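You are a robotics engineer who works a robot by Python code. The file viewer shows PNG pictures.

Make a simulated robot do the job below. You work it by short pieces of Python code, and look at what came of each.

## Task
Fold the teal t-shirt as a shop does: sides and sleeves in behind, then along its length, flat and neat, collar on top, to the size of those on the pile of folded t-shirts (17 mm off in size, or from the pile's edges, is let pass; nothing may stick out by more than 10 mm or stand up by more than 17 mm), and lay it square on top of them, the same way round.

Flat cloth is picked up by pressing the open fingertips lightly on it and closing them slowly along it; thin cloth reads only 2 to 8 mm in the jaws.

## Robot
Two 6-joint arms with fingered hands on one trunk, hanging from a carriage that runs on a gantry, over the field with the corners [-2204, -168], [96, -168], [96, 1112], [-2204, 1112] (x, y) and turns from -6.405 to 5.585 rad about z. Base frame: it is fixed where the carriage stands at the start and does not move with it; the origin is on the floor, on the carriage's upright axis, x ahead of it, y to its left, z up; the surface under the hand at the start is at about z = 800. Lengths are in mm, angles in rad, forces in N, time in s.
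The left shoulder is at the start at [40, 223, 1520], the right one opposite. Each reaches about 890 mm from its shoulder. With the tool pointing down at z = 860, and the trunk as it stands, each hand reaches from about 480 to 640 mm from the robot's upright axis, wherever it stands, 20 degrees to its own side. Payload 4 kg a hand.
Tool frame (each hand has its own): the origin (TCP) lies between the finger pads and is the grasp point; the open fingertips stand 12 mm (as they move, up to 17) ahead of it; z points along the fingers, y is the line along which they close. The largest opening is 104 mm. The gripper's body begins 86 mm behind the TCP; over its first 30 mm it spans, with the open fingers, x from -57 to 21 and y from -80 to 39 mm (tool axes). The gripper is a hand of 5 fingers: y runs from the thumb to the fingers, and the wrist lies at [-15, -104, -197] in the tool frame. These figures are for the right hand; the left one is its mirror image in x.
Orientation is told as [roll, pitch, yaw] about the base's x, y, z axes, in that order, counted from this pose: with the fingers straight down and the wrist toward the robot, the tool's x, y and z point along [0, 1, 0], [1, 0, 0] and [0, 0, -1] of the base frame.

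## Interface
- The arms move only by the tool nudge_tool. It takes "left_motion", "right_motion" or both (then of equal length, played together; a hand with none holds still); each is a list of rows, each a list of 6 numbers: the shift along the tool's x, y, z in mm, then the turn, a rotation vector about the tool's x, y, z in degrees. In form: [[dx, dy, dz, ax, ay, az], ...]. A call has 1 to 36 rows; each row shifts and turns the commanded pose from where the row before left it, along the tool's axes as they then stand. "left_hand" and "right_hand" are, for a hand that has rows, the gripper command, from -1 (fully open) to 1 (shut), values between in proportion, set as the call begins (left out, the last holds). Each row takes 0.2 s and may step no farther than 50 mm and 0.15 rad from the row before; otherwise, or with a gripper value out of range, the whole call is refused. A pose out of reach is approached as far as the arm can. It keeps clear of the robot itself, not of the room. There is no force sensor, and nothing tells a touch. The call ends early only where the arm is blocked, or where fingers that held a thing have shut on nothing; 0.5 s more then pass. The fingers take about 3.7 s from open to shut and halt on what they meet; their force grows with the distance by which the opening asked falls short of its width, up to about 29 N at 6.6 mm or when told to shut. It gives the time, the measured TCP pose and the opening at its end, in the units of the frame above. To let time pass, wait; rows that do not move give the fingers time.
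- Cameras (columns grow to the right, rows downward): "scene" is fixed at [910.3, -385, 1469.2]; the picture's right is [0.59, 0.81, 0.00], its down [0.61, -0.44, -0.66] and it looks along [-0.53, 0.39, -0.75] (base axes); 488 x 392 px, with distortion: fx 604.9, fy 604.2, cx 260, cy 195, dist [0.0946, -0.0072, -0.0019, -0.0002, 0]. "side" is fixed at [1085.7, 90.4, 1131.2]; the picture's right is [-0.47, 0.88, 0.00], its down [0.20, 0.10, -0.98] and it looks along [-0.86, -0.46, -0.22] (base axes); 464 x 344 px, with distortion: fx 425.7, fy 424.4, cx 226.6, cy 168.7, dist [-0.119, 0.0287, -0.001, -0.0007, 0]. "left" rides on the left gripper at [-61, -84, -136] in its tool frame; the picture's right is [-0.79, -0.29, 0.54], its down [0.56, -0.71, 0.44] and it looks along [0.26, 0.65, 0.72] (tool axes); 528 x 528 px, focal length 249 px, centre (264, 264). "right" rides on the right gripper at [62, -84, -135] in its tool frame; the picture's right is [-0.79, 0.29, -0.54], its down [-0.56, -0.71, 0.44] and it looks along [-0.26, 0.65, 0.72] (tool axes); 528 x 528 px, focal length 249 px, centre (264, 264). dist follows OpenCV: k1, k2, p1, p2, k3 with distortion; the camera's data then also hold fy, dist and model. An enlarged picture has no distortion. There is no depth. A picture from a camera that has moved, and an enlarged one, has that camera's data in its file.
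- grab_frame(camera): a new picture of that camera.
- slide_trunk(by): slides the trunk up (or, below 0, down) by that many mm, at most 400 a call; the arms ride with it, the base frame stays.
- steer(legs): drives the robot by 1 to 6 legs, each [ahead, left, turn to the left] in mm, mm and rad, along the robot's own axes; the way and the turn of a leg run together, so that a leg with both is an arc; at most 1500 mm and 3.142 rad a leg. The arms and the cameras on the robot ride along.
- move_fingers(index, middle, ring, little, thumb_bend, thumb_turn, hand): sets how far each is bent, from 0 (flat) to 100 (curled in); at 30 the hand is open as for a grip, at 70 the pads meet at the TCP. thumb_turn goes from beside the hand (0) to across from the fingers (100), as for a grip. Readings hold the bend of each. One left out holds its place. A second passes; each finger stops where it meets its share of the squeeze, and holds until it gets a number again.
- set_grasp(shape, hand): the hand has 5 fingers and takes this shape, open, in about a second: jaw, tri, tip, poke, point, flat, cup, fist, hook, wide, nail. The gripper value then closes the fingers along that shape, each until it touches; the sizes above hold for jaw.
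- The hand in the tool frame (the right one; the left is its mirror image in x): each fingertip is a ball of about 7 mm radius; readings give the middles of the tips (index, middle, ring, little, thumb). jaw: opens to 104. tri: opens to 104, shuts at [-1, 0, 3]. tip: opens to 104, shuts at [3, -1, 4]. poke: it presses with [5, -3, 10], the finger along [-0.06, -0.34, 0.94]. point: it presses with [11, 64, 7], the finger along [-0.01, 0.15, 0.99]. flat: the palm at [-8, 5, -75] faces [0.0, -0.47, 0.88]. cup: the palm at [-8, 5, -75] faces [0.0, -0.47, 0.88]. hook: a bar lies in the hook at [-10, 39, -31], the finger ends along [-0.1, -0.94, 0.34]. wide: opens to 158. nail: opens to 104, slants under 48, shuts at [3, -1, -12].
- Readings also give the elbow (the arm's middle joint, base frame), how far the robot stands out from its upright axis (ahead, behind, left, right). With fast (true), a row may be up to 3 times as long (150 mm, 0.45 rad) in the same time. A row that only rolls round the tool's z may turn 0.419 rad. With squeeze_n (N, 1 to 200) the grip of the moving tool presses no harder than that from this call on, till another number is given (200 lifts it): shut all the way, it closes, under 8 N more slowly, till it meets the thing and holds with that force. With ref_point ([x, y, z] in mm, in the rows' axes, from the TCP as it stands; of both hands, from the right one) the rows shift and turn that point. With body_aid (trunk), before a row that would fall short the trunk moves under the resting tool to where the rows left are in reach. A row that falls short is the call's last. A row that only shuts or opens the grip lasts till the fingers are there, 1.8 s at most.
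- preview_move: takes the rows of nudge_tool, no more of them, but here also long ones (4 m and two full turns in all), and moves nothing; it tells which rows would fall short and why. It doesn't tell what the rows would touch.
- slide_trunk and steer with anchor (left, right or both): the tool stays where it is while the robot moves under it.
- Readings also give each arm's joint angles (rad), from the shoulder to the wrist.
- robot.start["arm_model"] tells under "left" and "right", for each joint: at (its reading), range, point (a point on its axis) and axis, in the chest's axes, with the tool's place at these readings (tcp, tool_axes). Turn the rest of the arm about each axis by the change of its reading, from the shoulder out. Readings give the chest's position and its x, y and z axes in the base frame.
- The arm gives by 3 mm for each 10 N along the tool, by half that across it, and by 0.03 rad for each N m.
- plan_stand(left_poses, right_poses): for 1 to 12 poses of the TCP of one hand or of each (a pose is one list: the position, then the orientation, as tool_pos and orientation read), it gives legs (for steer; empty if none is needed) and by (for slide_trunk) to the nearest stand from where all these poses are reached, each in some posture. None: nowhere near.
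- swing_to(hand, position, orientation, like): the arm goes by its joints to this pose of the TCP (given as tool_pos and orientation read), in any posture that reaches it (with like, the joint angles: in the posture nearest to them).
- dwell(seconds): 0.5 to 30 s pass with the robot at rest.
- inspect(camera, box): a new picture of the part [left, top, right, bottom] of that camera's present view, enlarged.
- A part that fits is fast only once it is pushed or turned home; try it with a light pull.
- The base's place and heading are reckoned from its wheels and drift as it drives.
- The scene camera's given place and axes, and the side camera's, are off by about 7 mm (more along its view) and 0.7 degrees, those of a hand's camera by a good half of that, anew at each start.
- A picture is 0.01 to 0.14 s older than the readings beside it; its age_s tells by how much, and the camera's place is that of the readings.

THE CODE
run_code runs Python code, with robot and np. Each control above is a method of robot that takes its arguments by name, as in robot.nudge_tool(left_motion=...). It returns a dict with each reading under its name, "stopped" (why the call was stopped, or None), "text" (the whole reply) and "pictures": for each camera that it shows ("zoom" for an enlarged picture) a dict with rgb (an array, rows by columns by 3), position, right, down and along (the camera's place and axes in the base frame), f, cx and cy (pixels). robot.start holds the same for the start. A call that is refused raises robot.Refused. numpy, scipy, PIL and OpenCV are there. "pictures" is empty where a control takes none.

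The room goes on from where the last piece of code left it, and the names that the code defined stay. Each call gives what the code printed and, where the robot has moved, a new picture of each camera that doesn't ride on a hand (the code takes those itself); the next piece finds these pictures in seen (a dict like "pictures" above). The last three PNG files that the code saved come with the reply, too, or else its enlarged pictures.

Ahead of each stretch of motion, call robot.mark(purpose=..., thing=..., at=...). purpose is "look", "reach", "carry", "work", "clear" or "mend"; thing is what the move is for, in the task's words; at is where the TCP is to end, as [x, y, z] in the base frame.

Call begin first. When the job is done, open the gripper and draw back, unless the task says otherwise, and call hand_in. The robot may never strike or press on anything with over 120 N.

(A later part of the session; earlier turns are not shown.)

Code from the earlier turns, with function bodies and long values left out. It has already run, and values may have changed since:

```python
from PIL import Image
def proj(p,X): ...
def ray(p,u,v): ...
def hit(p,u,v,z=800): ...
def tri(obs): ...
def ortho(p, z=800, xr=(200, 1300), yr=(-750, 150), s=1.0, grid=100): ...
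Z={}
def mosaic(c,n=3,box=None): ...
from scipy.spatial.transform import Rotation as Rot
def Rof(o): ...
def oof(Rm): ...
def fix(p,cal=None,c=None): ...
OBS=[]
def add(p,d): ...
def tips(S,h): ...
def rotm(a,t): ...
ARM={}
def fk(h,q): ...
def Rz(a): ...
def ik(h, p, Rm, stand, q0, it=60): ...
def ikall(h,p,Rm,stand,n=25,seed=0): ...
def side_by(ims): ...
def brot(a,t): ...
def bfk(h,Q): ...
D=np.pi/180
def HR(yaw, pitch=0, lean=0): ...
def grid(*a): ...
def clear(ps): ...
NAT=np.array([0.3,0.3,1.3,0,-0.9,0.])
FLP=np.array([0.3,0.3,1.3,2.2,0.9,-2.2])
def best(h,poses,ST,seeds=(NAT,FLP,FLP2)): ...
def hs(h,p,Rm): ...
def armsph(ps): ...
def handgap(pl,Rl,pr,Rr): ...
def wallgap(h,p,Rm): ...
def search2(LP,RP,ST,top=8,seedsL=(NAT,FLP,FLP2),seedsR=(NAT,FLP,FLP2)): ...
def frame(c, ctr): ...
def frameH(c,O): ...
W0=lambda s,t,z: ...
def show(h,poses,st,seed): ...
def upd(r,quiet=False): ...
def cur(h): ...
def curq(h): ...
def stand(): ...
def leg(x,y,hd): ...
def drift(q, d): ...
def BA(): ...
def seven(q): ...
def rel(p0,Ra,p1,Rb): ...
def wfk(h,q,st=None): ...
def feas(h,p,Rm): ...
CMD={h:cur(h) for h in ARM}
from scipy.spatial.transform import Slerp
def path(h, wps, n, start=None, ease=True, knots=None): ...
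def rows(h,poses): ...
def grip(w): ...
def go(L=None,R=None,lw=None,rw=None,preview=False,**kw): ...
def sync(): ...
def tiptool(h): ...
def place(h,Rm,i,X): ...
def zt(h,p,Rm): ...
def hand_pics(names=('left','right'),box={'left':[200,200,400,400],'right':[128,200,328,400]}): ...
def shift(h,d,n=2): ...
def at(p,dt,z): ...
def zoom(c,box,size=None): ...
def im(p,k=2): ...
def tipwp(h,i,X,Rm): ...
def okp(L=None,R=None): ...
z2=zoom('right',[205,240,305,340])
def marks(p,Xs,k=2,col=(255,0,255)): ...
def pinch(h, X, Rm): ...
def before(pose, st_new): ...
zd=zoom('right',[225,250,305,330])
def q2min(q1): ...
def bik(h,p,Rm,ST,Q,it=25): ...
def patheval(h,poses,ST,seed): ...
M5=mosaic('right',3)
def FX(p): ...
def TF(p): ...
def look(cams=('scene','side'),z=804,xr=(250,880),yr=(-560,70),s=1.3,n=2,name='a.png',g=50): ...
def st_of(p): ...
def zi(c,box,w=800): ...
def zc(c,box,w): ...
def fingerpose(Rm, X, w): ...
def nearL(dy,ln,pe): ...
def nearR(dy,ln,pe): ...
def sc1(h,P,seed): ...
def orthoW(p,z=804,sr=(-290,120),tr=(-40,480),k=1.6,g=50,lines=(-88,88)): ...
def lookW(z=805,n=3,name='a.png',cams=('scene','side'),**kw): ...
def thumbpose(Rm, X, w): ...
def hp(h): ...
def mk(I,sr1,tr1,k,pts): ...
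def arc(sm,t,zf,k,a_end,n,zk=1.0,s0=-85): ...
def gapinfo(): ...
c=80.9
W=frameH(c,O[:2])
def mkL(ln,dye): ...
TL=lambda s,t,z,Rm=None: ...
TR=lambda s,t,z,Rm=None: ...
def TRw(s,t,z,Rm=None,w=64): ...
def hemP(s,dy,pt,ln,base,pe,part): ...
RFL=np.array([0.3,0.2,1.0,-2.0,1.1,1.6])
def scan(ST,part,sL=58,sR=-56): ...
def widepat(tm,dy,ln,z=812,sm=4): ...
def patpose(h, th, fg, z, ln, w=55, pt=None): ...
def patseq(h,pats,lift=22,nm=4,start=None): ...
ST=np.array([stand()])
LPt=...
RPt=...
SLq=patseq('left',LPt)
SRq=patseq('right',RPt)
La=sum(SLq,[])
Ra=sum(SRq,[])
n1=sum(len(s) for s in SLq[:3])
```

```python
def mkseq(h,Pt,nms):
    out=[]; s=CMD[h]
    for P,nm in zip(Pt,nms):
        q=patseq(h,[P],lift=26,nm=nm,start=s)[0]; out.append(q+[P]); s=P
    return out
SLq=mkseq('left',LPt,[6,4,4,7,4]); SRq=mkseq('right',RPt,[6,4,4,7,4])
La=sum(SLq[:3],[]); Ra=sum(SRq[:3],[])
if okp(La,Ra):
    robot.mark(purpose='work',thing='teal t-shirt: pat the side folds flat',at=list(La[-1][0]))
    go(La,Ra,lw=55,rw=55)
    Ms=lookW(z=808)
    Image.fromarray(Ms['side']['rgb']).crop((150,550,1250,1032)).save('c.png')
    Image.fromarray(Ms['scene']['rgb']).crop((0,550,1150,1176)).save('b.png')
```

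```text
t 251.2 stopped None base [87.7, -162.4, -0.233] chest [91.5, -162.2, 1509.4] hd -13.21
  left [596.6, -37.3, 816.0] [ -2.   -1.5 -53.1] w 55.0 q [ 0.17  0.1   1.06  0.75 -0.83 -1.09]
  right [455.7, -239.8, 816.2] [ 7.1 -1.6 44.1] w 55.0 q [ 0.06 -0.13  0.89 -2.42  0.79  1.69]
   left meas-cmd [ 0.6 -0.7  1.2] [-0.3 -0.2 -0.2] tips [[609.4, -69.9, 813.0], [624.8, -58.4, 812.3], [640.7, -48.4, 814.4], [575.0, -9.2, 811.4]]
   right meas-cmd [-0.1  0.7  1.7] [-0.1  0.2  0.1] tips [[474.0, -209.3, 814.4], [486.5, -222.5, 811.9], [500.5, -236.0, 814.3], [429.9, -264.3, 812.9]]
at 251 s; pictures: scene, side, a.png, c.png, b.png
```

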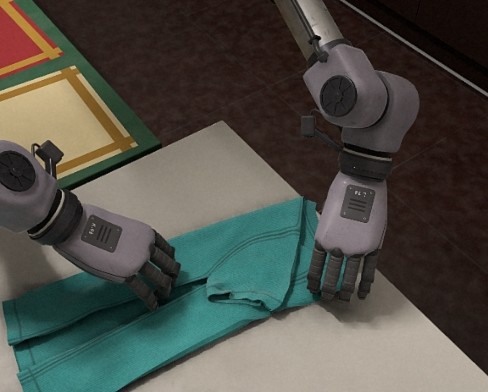

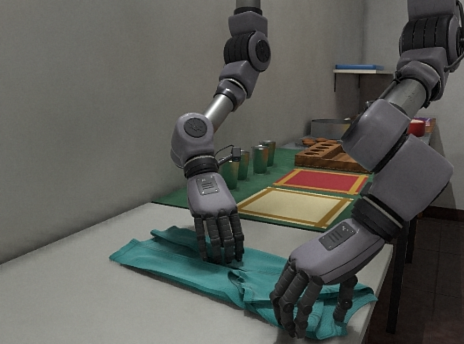

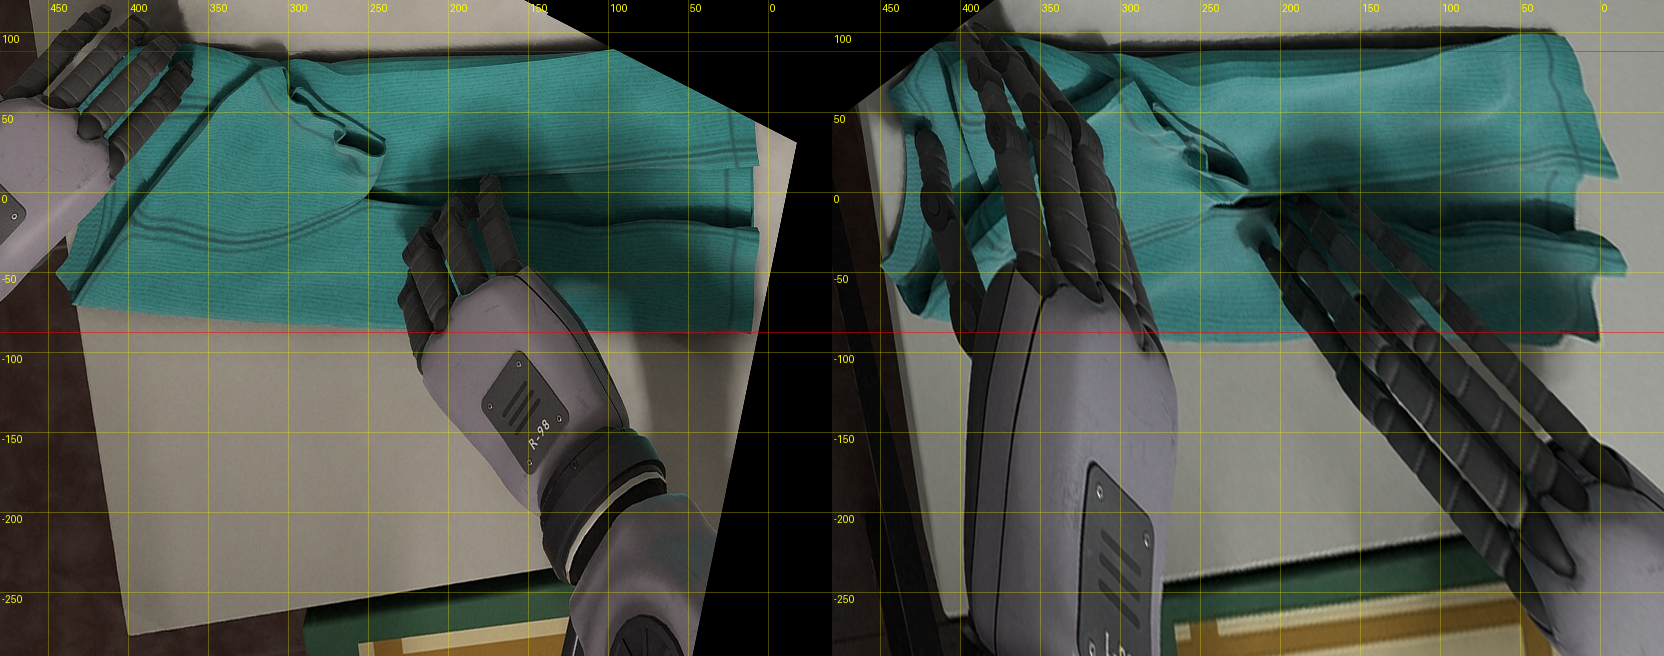

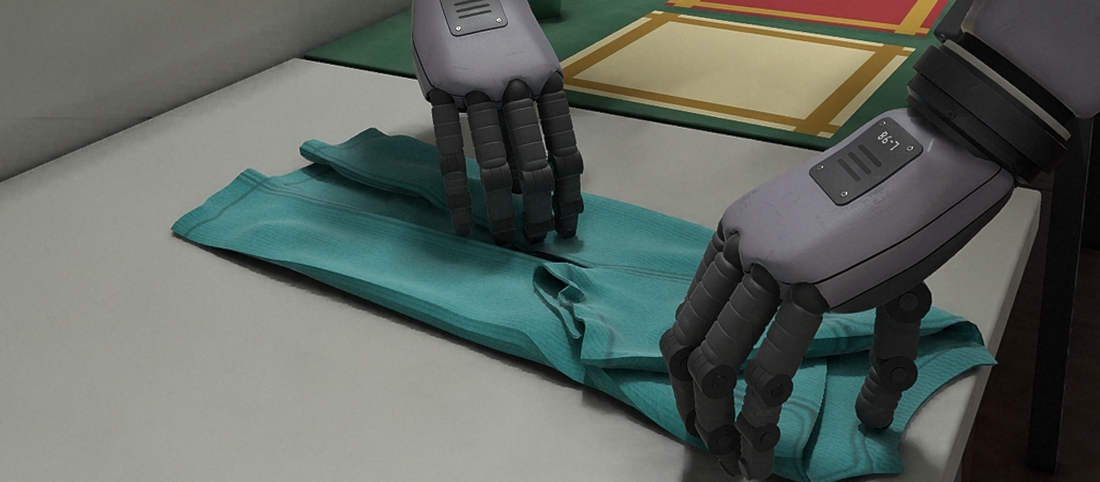

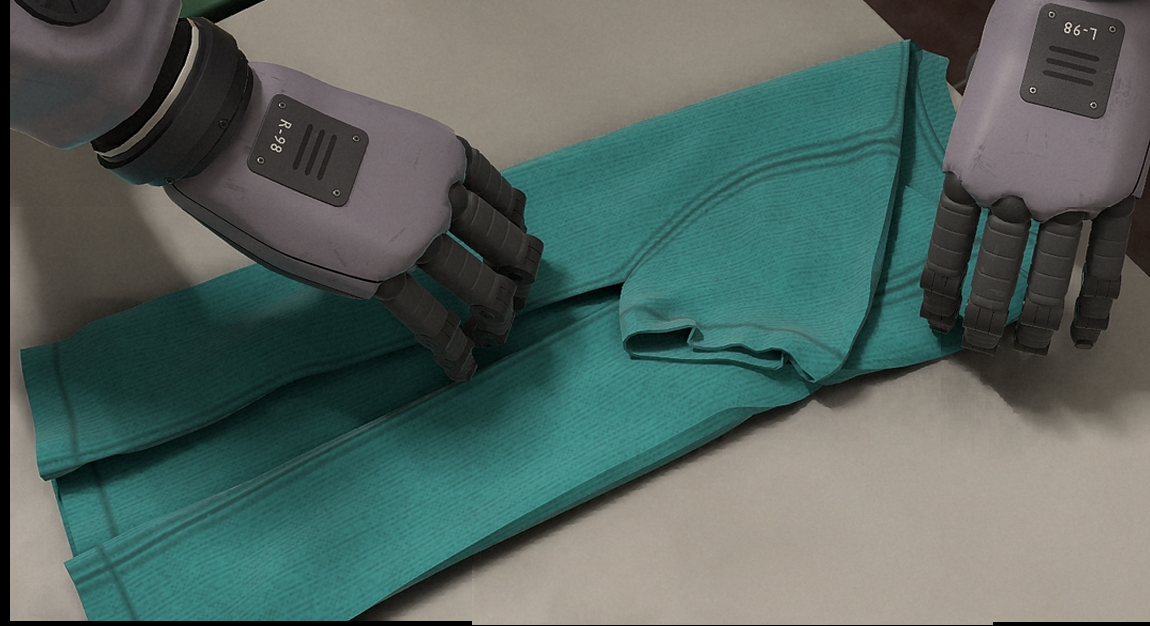

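```python
upd(robot.dwell(seconds=2),True)
La=SLq[3]; Ra=SRq[3]
if okp(La,Ra):
    robot.mark(purpose='work',thing='teal t-shirt: press the side folds flat',at=list(La[-1][0]))
    go(La,Ra)
    Ms=lookW(z=808)
    Image.fromarray(Ms['side']['rgb']).crop((150,550,1250,1032)).save('c.png')
    Image.fromarray(Ms['scene']['rgb']).crop((0,550,1150,1176)).save('b.png')
```

```text
t 256.0 stopped None base [87.7, -162.4, -0.233] chest [91.6, -162.1, 1509.4] hd -13.21
  left [474.7, -41.7, 816.4] [  -2.8   -1.6 -102.6] w 55.0 q [ 0.08  0.09  1.18  0.78 -1.38 -1.75]
  right [559.1, -289.8, 815.3] [ 1.1 -0.7 39.1] w 55.4 q [ 0.4  -0.11  0.41 -2.29  0.55  1.57]
   left meas-cmd [ 0.5 -0.3  1.3] [-0.4 -0.1 -0.2] tips [[458.2, -72.5, 813.6], [477.0, -76.9, 812.7], [494.9, -82.5, 814.5], [482.0, -7.0, 811.7]]
   right meas-cmd [0.7 1.4 1.3] [-0.1  0.3  0.3] tips [[580.2, -261.3, 812.0], [592.4, -275.5, 811.0], [604.1, -290.1, 815.9], [531.4, -312.1, 812.6]]
at 256 s; pictures: scene, side, a.png, c.png, b.png
```

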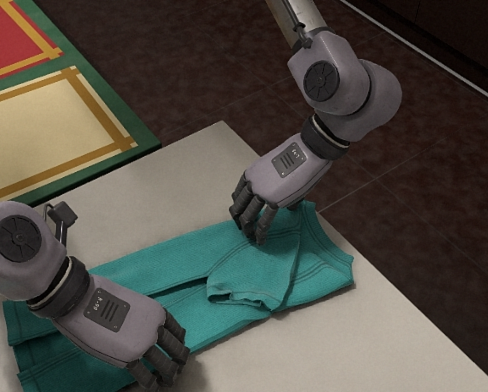

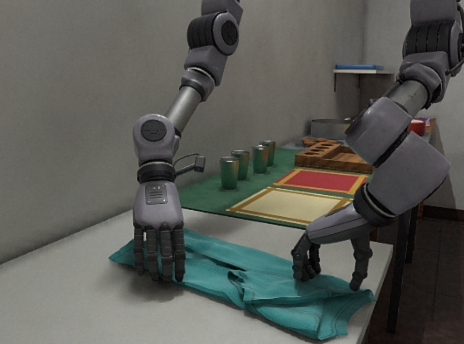

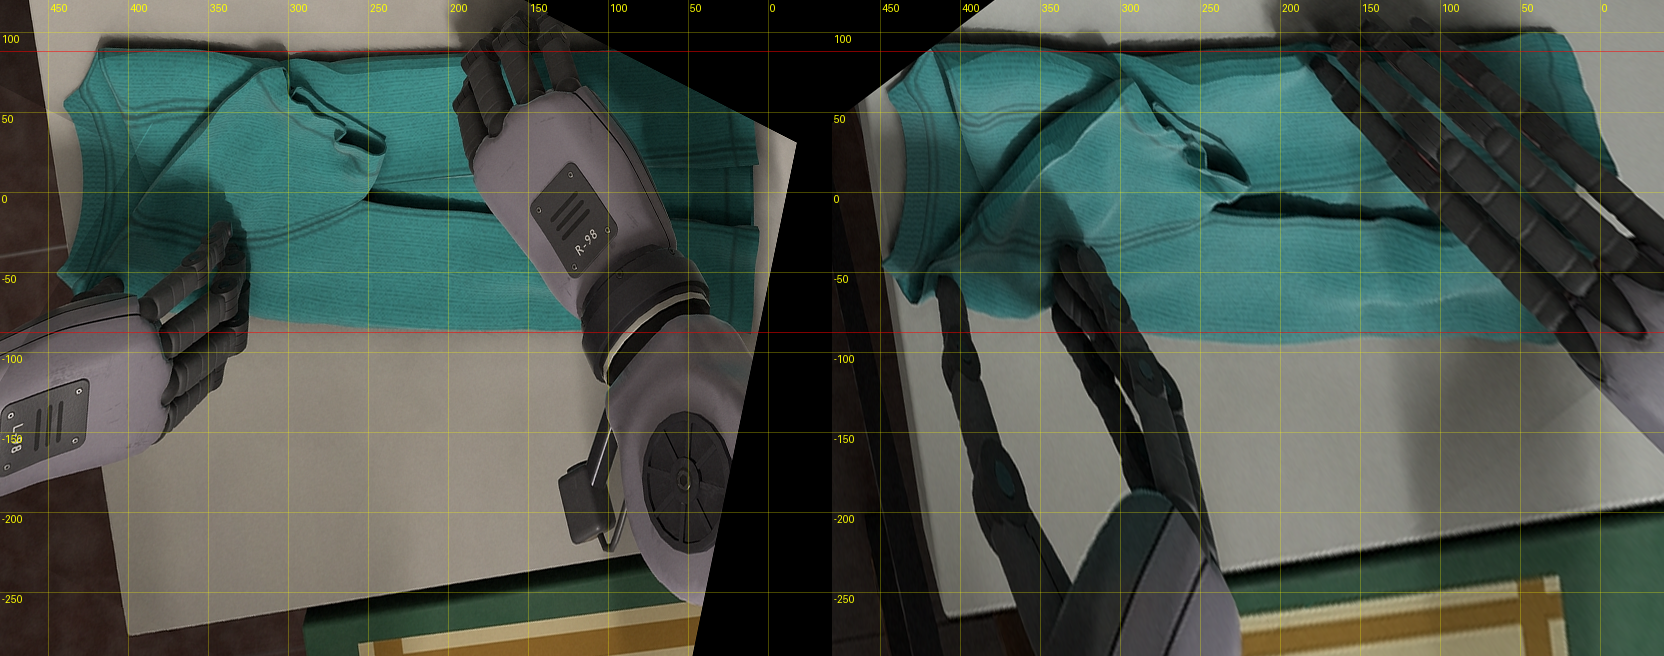

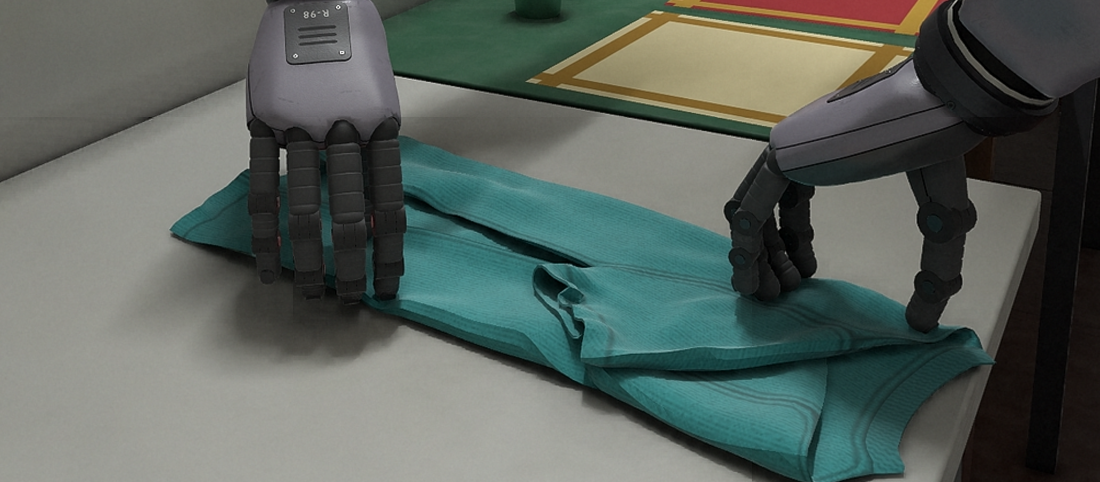

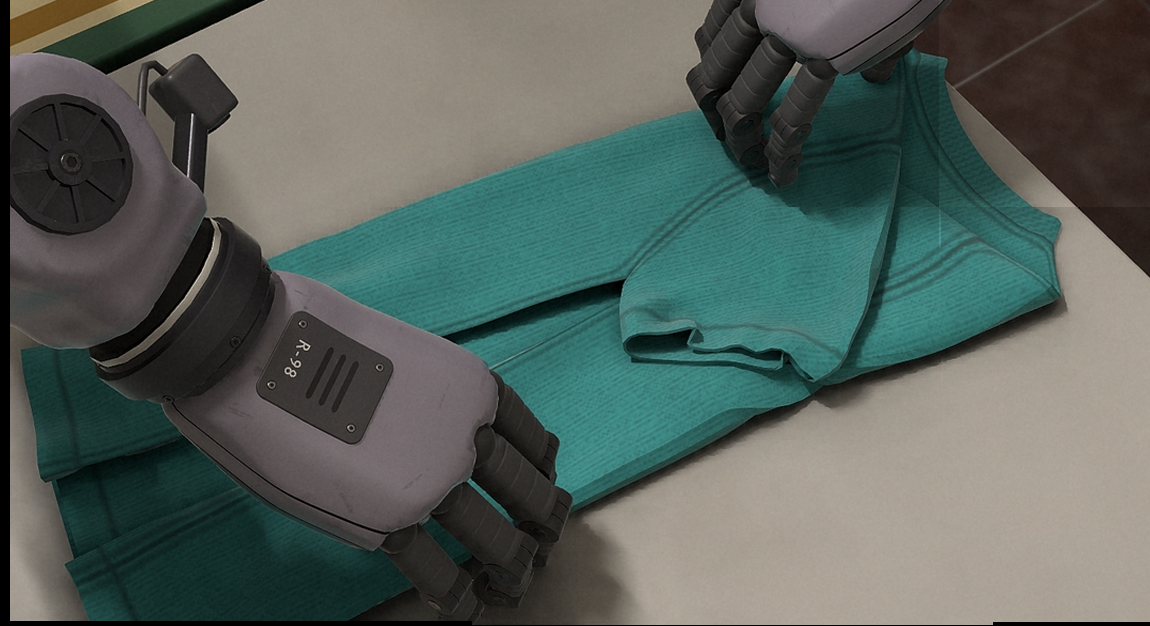

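```python
La=[CMD['left']]*6+SLq[4]+[SLq[4][-1]]*6; Ra=[CMD['right']]*6+SRq[4]+[SRq[4][-1]]*6
if okp(La,Ra):
    go(La,Ra)
    Ms=lookW(z=808)
    Image.fromarray(Ms['side']['rgb']).crop((150,550,1250,1032)).save('c.png')
    Image.fromarray(Ms['scene']['rgb']).crop((0,550,1150,1176)).save('b.png')
```

```text
t 260.7 stopped None base [87.7, -162.4, -0.233] chest [91.5, -162.1, 1509.3] hd -13.21
  left [449.8, -166.8, 816.2] [ -9.7  -2.1 -98. ] w 54.7 q [ 0.14 -0.15  1.07  0.56 -1.33 -1.57]
  right [555.2, -344.7, 815.2] [ 0.9 -0.6 40. ] w 55.4 q [ 0.41 -0.03  0.41 -2.2   0.62  1.49]
   left meas-cmd [0.4 0.2 1.1] [ 0.1 -0.3 -0.5] tips [[435.4, -198.8, 814.9], [454.3, -201.6, 811.6], [473.3, -204.5, 812.3], [454.0, -132.1, 811.7]]
   right meas-cmd [1.  1.  1.2] [-0.3  0.2  0. ] tips [[575.9, -315.2, 811.8], [588.3, -329.9, 810.9], [600.2, -344.3, 815.8], [527.9, -367.5, 812.5]]
at 261 s; pictures: scene, side, a.png, c.png, b.png
```

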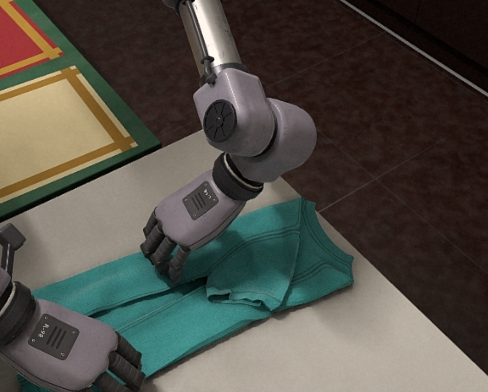

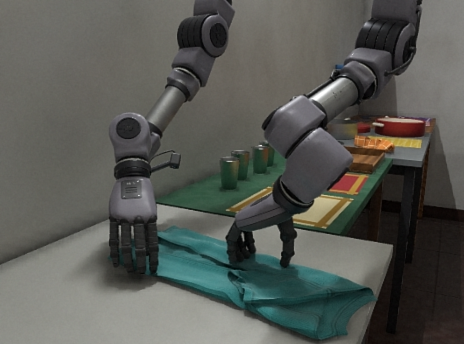

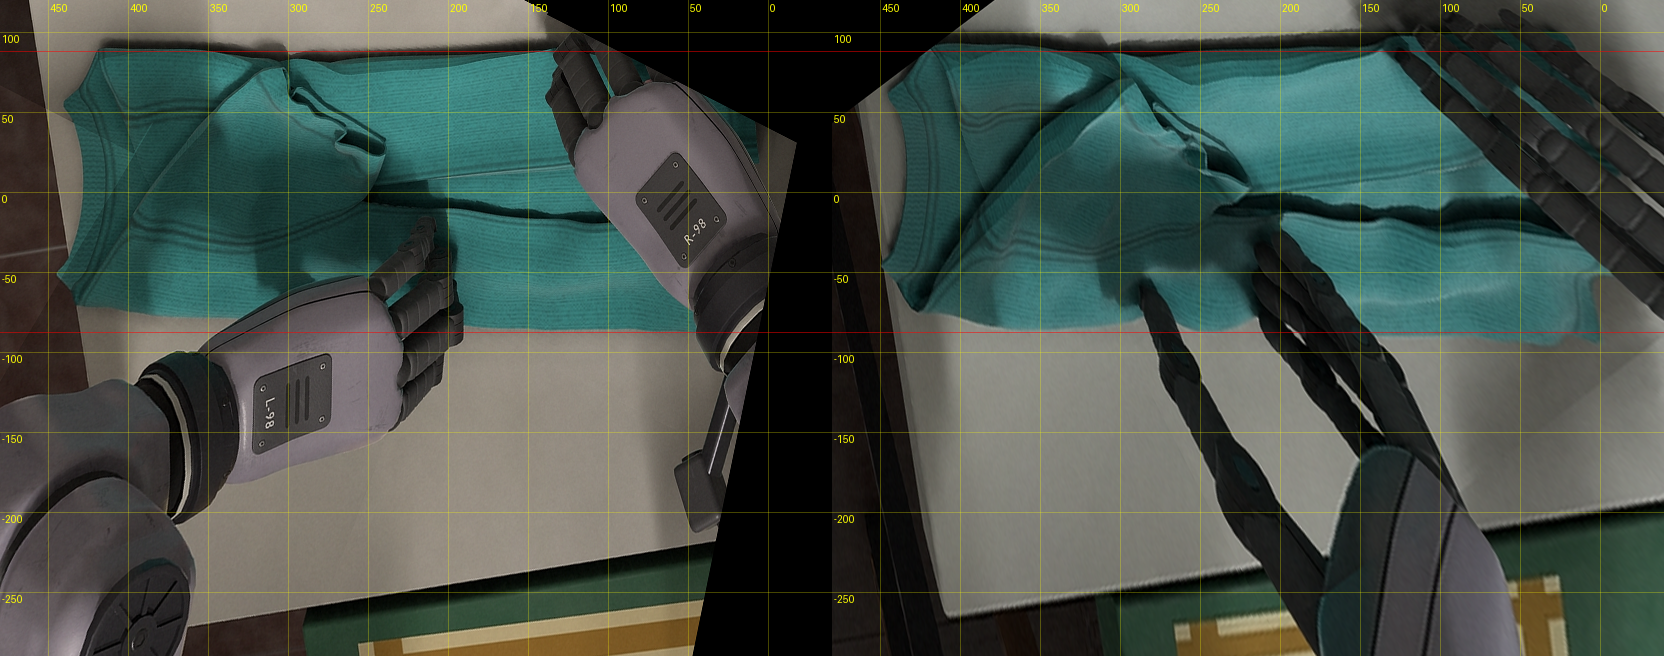

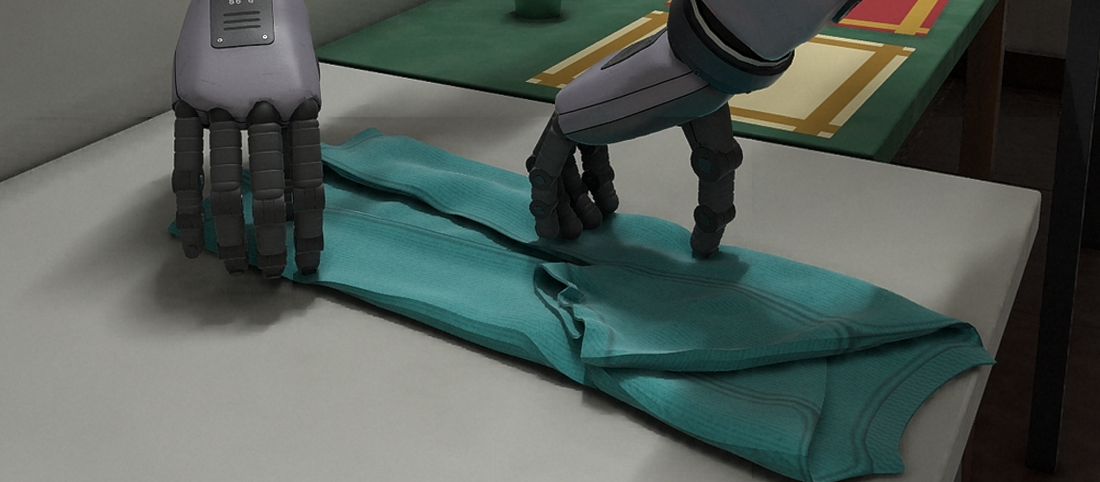

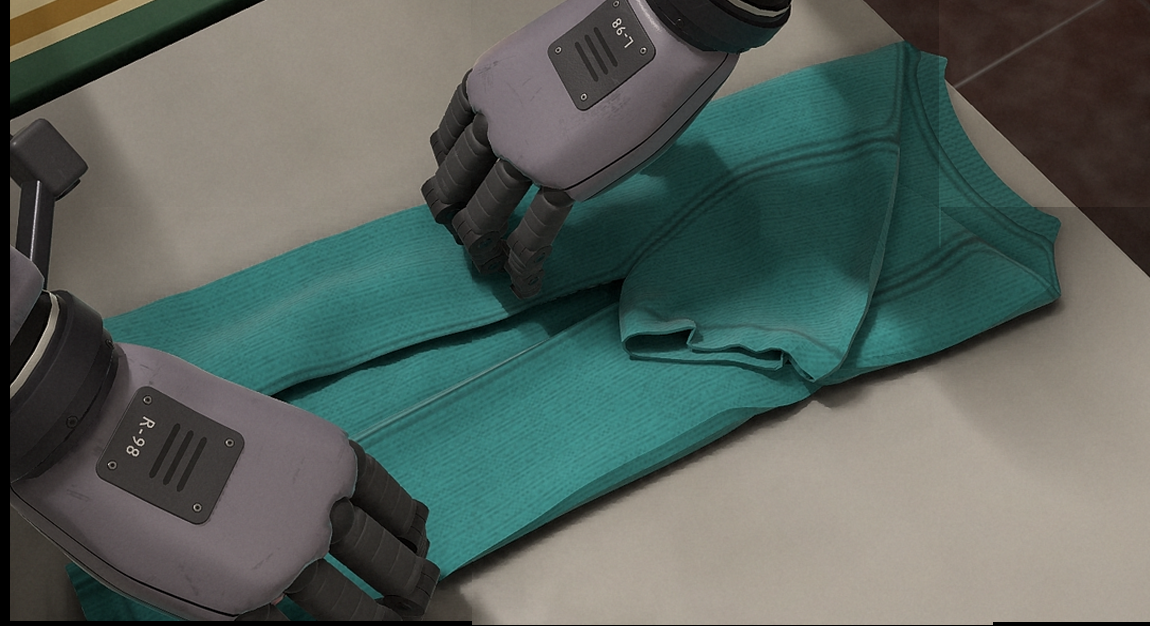

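```python
ims=[]
for h in ARM:
    p=TF(hp(h)); uv=proj(p,np.array([[1040,-250,840.],[935,-178,850],[1148,-320,850],[1105,-138,850],[975,-374,850]])); print(h,uv.round())
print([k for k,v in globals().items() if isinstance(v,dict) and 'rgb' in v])
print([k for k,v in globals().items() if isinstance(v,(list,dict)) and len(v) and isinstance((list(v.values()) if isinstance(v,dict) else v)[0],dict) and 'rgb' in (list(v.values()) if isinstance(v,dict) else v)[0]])
side_by([Image.fromarray(hp(h)['rgb']) for h in ARM]).save('a.png')
```

```text
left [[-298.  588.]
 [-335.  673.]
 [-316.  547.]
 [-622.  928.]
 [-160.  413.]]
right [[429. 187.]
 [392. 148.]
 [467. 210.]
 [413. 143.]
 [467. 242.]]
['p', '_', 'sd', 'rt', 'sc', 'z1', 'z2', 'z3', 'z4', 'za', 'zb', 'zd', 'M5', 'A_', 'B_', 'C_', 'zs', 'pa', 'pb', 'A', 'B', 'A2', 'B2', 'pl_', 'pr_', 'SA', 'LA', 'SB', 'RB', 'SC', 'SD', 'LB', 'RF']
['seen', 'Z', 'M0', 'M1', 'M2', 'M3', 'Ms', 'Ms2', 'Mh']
at 261 s; pictures: a.png
```

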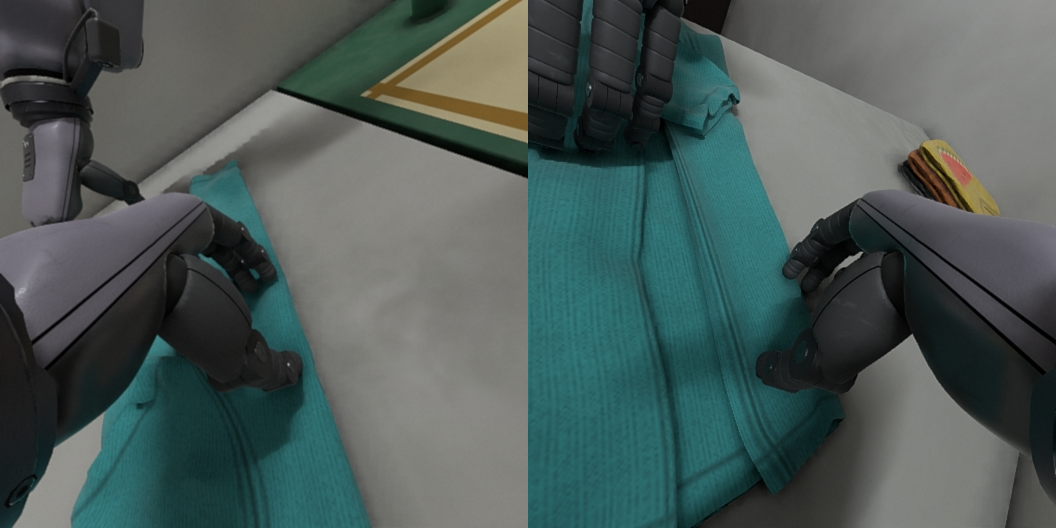

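```python
cands=[]
def scanp(nm,p):
    try:
        q=fix(p) if 'cam' in p and nm not in ('A','B','A2','B2','SA','LA','SB','RB','SC','SD','LB','RF') else p
        uv=proj(q,np.array([[1060,-350,840.]]))[0]; H_,W_=p['rgb'].shape[:2]
        d=np.array([1060,-350,840.])-q['position']
        if d@q['along']>0 and 0<uv[0]<W_ and 0<uv[1]<H_: cands.append((q['f']/np.linalg.norm(d),nm,q,uv))
    except Exception as e: pass
for k,v in list(globals().items()):
    if isinstance(v,dict) and 'rgb' in v: scanp(k,v)
    elif isinstance(v,dict):
        for kk,vv in v.items():
            if isinstance(vv,dict) and 'rgb' in vv: scanp(k+':'+str(kk),vv)
    elif isinstance(v,list):
        for kk,vv in enumerate(v):
            if isinstance(vv,dict) and 'rgb' in vv: scanp(k+':'+str(kk),vv)
            elif isinstance(vv,(tuple,list)):
                for x in vv:
                    if isinstance(x,dict) and 'rgb' in x: scanp(k+':'+str(kk),x)
cands.sort(key=lambda a:-a[0]); seenid=set(); sel=[]
for r_,nm,q,uv in cands:
    key=tuple(q['position'].round()) 
    if key in seenid: continue
    seenid.add(key); print(round(r_,2),nm,q['position'].round(),q['rgb'].shape); sel.append(q)
side_by([Image.fromarray(q['rgb']).resize((900,int(900*q['rgb'].shape[0]/q['rgb'].shape[1])),Image.BICUBIC) for q in sel[:2]]).save('a.png')
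```

```text
Python died in this piece (out of memory, or a crash in a library). The names are as they were before it; the robot is as its last call left it.
at 261 s; pictures: none, as the robot has not moved
```

```python
for k in ['p','z1','z2','z3','z4','za','zb','zd','M5','A_','B_','C_','zs','rt']:
    v=globals()[k]; print(k,v.get('cam'),np.round(v['position']),v['rgb'].shape,round(v['f']))
for k in ['Z','Mh']:
    v=globals()[k]
    for kk,vv in (v.items() if isinstance(v,dict) else enumerate(v)): print(k,kk,vv.get('cam'),np.round(vv['position']),vv['rgb'].shape,round(vv['f']))
print(type(OBS),len(OBS))
```

```text
p right [ 454. -356.  951.] (528, 528, 3) 249
z1 side [1086.   90. 1131.] (348, 464, 3) 784
z2 right [ 224. -461.  926.] (528, 528, 3) 1317
z3 side [1086.   90. 1131.] (348, 464, 3) 1284
z4 scene [ 910. -385. 1469.] (392, 488, 3) 1857
za scene [ 910. -385. 1469.] (392, 488, 3) 2464
zb side [1086.   90. 1131.] (348, 464, 3) 1753
zd right [ 228. -458.  977.] (528, 528, 3) 1646
M5 right [ 575. -382. 1034.] (1584, 1584, 3) 748
A_ scene [ 916. -380. 1472.] (392, 488, 3) 2464
B_ side [1090.   90. 1130.] (348, 464, 3) 1753
C_ left [ 487.  -29. 1037.] (528, 528, 3) 1317
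zs side [1086.   90. 1131.] (348, 464, 3) 2291
rt right [ 336. -298. 1161.] (1584, 1584, 3) 748
Z lp left [ 538.  -74. 1129.] (528, 528, 3) 775
Z rp right [ 333. -296. 1162.] (528, 528, 3) 1097
Z s1 None [1086.   90. 1131.] (348, 464, 3) 1195
Z s2 None [1086.   90. 1131.] (348, 464, 3) 584
Z s3 None [1086.   90. 1131.] (348, 464, 3) 1072
Mh left left [379. -11. 960.] (1056, 1056, 3) 499
Mh right right [ 434. -369.  913.] (1056, 1056, 3) 499
<class 'list'> 138
at 261 s; pictures: none, as the robot has not moved
```

```python
side_by([Image.fromarray(Z[k]['rgb']).resize((950,950),Image.BICUBIC) for k in ('lp','rp')]).save('a.png')
side_by([Image.fromarray(v['rgb']).resize((950,950),Image.BICUBIC) for v in (z2,zd)]).save('b.png')
I=ortho(fix(M5),852,(880,1200),(-420,-100),3,50); I.save('c.png')
```

```text
at 261 s; pictures: a.png, b.png, c.png
```

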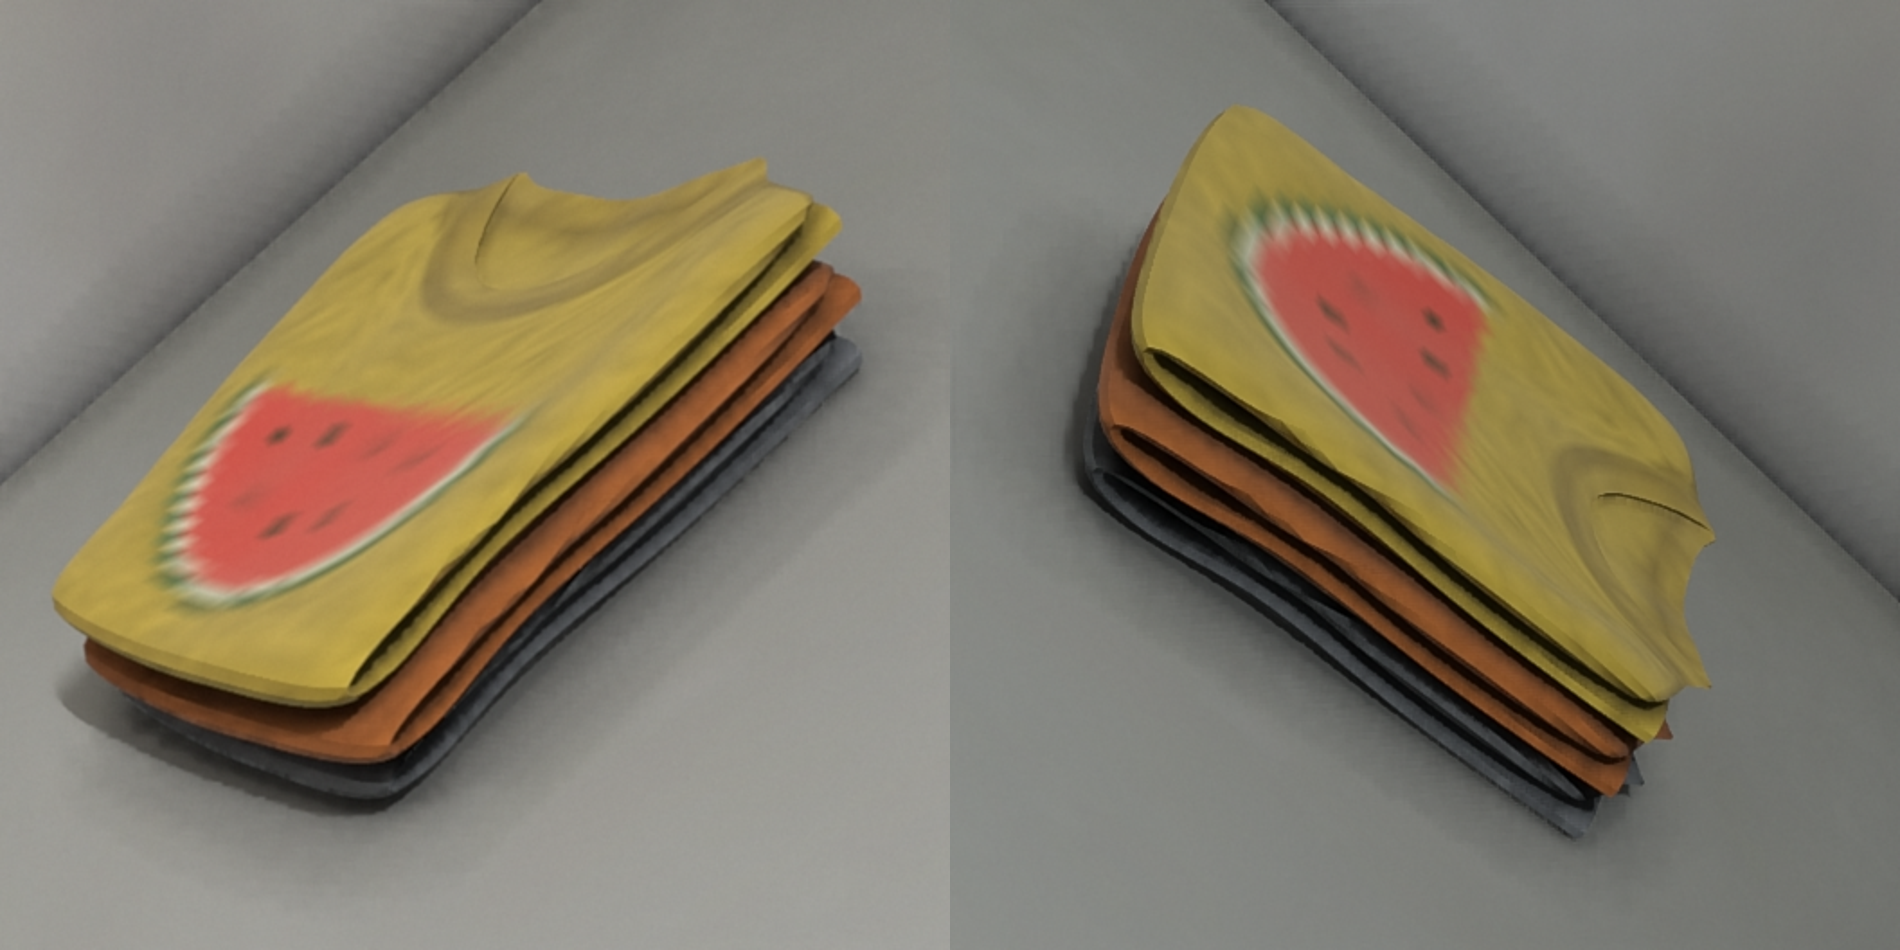

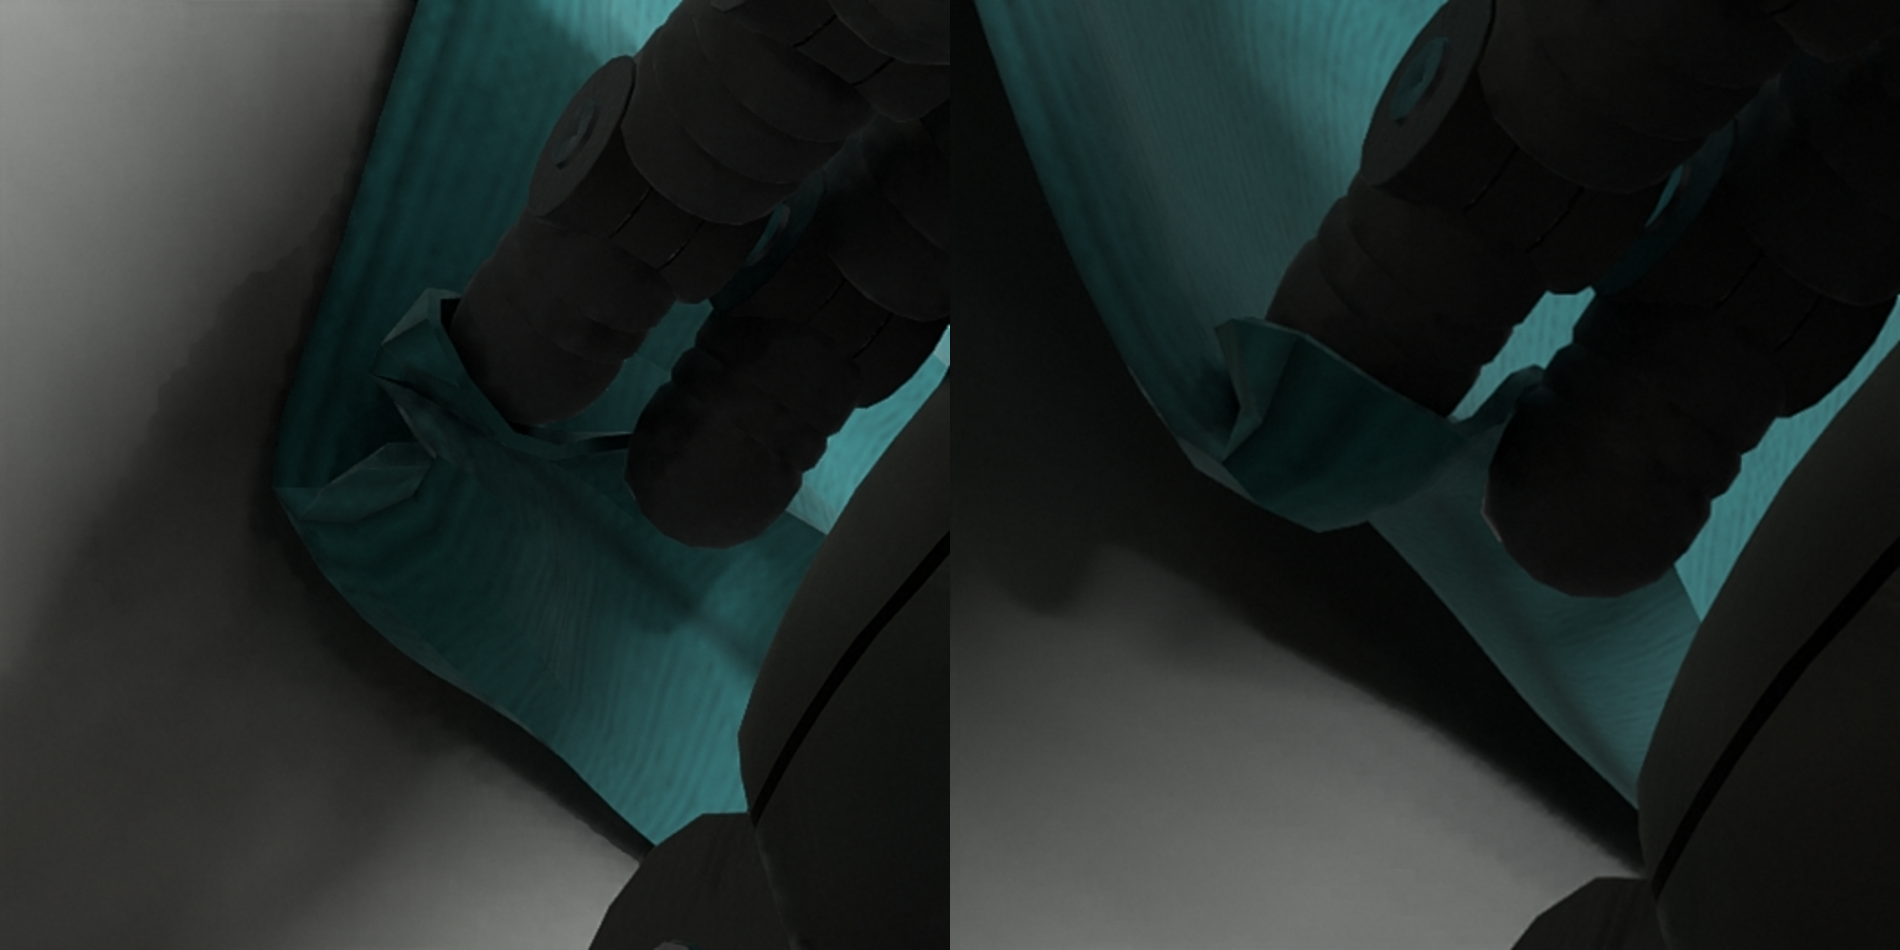

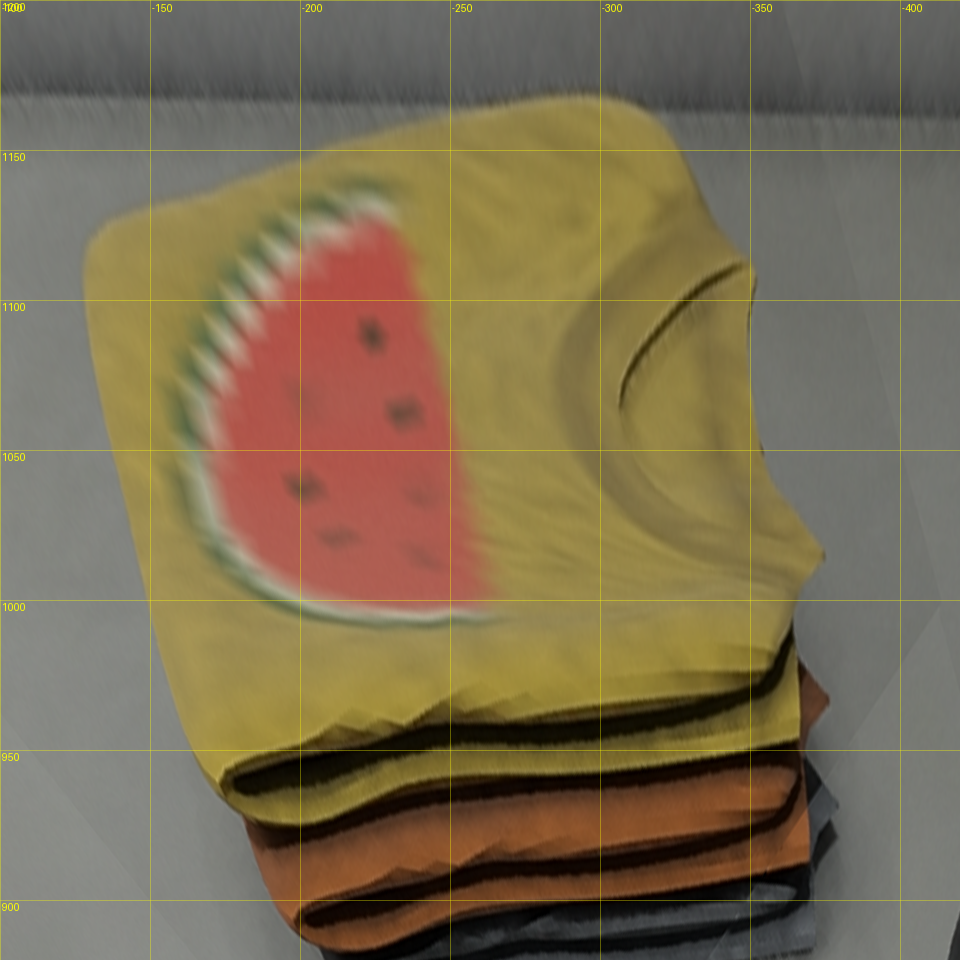

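```python
STa=grid([70,94],np.arange(0,170,28),np.arange(-60,-38,3.5)*D,[1240,1280,1320,1360])
def Lp(dy,ln):
    y=c-180+dy
    return [(W(56,22,814),HR(y,0,ln*0.4)),(W(56,40,860),HR(y,5,ln)),(W(56,100,950),HR(y,10,ln))]
def Rp(dy,ln,pt):
    y=c+dy
    return [thumbpose(HR(y,pt,ln),W(-22,-2,812),40),thumbpose(HR(y,pt,ln),W(-48,28,818),40),(W(-52,40,860),HR(y,pt-5,ln)),(W(-52,100,950),HR(y,pt-10,ln))]
SL_={};SR_={}
for dy in (0,10,20):
    for ln in (-10,-20): SL_[(dy,ln)]=patheval('left',Lp(dy,ln),STa,NAT)['score']
for dy in (-15,-25,-35):
    for ln in (-10,-25):
        for pt in (12,24):
            P=Rp(dy,ln,pt)
            if min(wallgap('right',*x) for x in P)>8: SR_[(dy,ln,pt)]=patheval('right',P,STa,RFL)['score']
out=[]
for a in SL_:
    for b in SR_:
        A_=Lp(*a); B_=Rp(*b)
        g=[round(handgap(*A_[i],*B_[j])) for i,j in ((1,0),(1,1),(1,2),(2,3))]
        s_=np.minimum(SL_[a],SR_[b]); i=s_.argmax()
        if s_[i]>0: out.append((s_[i].round(2),a,b,int((s_>0.3).sum()),g,round(min(wallgap('right',*x) for x in B_)),STa[i]/[1,1,D,1]))
out.sort(key=lambda o:-o[0])
for o in out[:25]: print(*o)
```

```text
1.02 (0, -10) (-35, -25, 24) 45 [8, 33, 51, 48] 49 [  70.  112.  -53. 1240.]
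1.0 (10, -20) (-35, -25, 24) 47 [15, 37, 58, 56] 49 [  70.  112.  -53. 1240.]
0.94 (0, -20) (-25, -25, 12) 31 [4, 37, 52, 50] 51 [  94.  112.  -53. 1240.]
0.94 (0, -20) (-35, -25, 24) 43 [13, 33, 55, 53] 49 [  94.  112.  -53. 1240.]
0.89 (10, -10) (-35, -25, 24) 38 [14, 37, 53, 48] 49 [  94.   112.   -56.5 1240. ]
0.89 (20, -20) (-35, -25, 24) 40 [18, 40, 59, 55] 49 [  94.   112.   -56.5 1240. ]
0.88 (0, -10) (-25, -25, 12) 32 [3, 36, 49, 47] 51 [  94.  112.  -53. 1280.]
0.86 (0, -20) (-35, -25, 12) 16 [4, 30, 51, 48] 73 [  94.  112.  -53. 1240.]
0.86 (10, -10) (-25, -25, 12) 29 [7, 31, 42, 40] 51 [  70.  112.  -53. 1240.]
0.86 (10, -20) (-25, -25, 12) 36 [8, 34, 52, 49] 51 [  70.  112.  -53. 1240.]
0.84 (0, -20) (-35, -10, 12) 35 [-9, 24, 40, 38] 35 [  70.    84.   -49.5 1240. ]
0.83 (20, -20) (-25, -25, 12) 32 [11, 31, 44, 41] 51 [  70.  112.  -53. 1240.]
0.81 (0, -10) (-35, -10, 12) 34 [-8, 23, 34, 32] 35 [  70.    84.   -49.5 1240. ]
0.81 (0, -10) (-35, -25, 12) 19 [4, 30, 46, 43] 73 [  94.  112.  -53. 1240.]
0.81 (10, -10) (-35, -25, 12) 20 [6, 29, 43, 40] 73 [  94.   140.   -56.5 1240. ]
0.81 (10, -20) (-35, -25, 12) 23 [7, 34, 52, 49] 73 [  94.   140.   -56.5 1240. ]
0.81 (20, -20) (-35, -25, 12) 26 [10, 31, 45, 42] 73 [  94.   140.   -56.5 1240. ]
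0.78 (10, -20) (-35, -10, 12) 35 [-7, 22, 43, 41] 35 [  70.    84.   -49.5 1240. ]
0.75 (20, -10) (-35, -25, 24) 27 [17, 35, 49, 46] 49 [  94.   112.   -56.5 1240. ]
0.72 (20, -10) (-35, -25, 12) 20 [9, 23, 36, 32] 73 [  94.   140.   -56.5 1240. ]
0.71 (10, -10) (-35, -10, 12) 26 [-6, 22, 35, 32] 35 [  94.   84.  -53. 1280.]
0.71 (20, -20) (-35, -10, 12) 27 [-5, 19, 38, 35] 35 [  94.   84.  -53. 1280.]
0.7 (20, -10) (-25, -25, 12) 22 [10, 24, 35, 31] 51 [  70.  112.  -53. 1240.]
0.67 (0, -10) (-15, -25, 12) 39 [8, 41, 51, 50] 30 [  70.   84.  -53. 1240.]
0.67 (0, -20) (-15, -25, 12) 40 [9, 41, 54, 53] 30 [  70.   84.  -53. 1240.]
at 261 s; pictures: none, as the robot has not moved
```

```python
S1=np.array([72,112,-53*D,1250])
HL=(W(58,30,875),HR(c-170,0,-8)); HRr=thumbpose(HR(c-33,22,-24),W(-62,5,872),40)
bL=before(HL,S1); bR=before(HRr,S1); print(bL[0],bR[0])
pl,Rl=CMD['left']; pr,Rr=CMD['right']
L=path('left',[(pl+[3,0,40],Rl),bL],20); R=path('right',[(pr+[0,0,40],Rr),bR],20)
for h,P in (('left',L),('right',R)):
    e=patheval(h,P,np.array([stand()]),curq(h)); print(h,e['ok'],e['marg'],e['sv'],e['cl'],e['Q'][-1].round(2))
print(min(handgap(*a,*b) for a,b in zip(L,R)), leg(72,112,-53))
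s0=stand()
for k in np.linspace(0,1,6):
    th=(S1[2]-s0[2])*k; lg=leg(72,112,-53); v=Rz(s0[2]+th/2)@np.array([lg[0],lg[1],0])*k*np.sinc(th/2/np.pi)
    cpos=np.array([s0[0],s0[1],0])+v; pR=Rz(th)@(bR[0]-[s0[0],s0[1],0])+cpos
    print(cpos.round(),pR.round(),round(wallgap('right',pR,Rz(th)@bR[1])))
okp(L,R)
```

```text
[ 778.523 -251.446 1134.3  ] [ 687.955 -309.155 1144.161]
left [ True] [-0.123] [74.069] [109.019] [[ 0.85 -0.21  0.95  0.28 -1.29 -0.47]]
right [ True] [0.38] [44.392] [37.015] [[ 0.65 -0.02  0.92 -2.06  1.4   1.22]]
29.896078321989087 [-169.43409338249572, 223.40944113016664, -0.6943804719626152]
[  92. -162.    0.] [ 688. -309. 1144.] 48
[  72. -109.    0.] [ 643. -338. 1144.] 31
[ 61. -55.   0.] [ 594. -360. 1144.] 23
[57.  1.  0.] [ 543. -375. 1144.] 26
[60. 57.  0.] [ 490. -382. 1144.] 37
[ 72. 112.   0.] [ 436. -383. 1144.] 59
left hand would fall short: row 8, 9, 10, 11, 12, 13, 14, 15, 16, 17, 18, 19, 20 (row 8: the arm would meet the robot's body; short by 6.0 mm and 0.017 rad; another posture of the arm reaches the last pose; with body_aid the robot looks for a place from which the rows are in reach)
left fingertips at the last pose, as now bent (base frame): [[792.0, -284.0, 1133.0], [806.0, -272.0, 1131.0], [821.0, -259.0, 1132.0], [838.0, -246.0, 1141.0], [754.0, -226.0, 1133.0]]
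right fingertips at the last pose, as now bent (base frame): [[683.0, -272.0, 1151.0], [700.0, -276.0, 1158.0], [716.0, -281.0, 1168.0], [730.0, -288.0, 1186.0], [688.0, -340.0, 1128.0]]
at 261 s; pictures: scene, side
```

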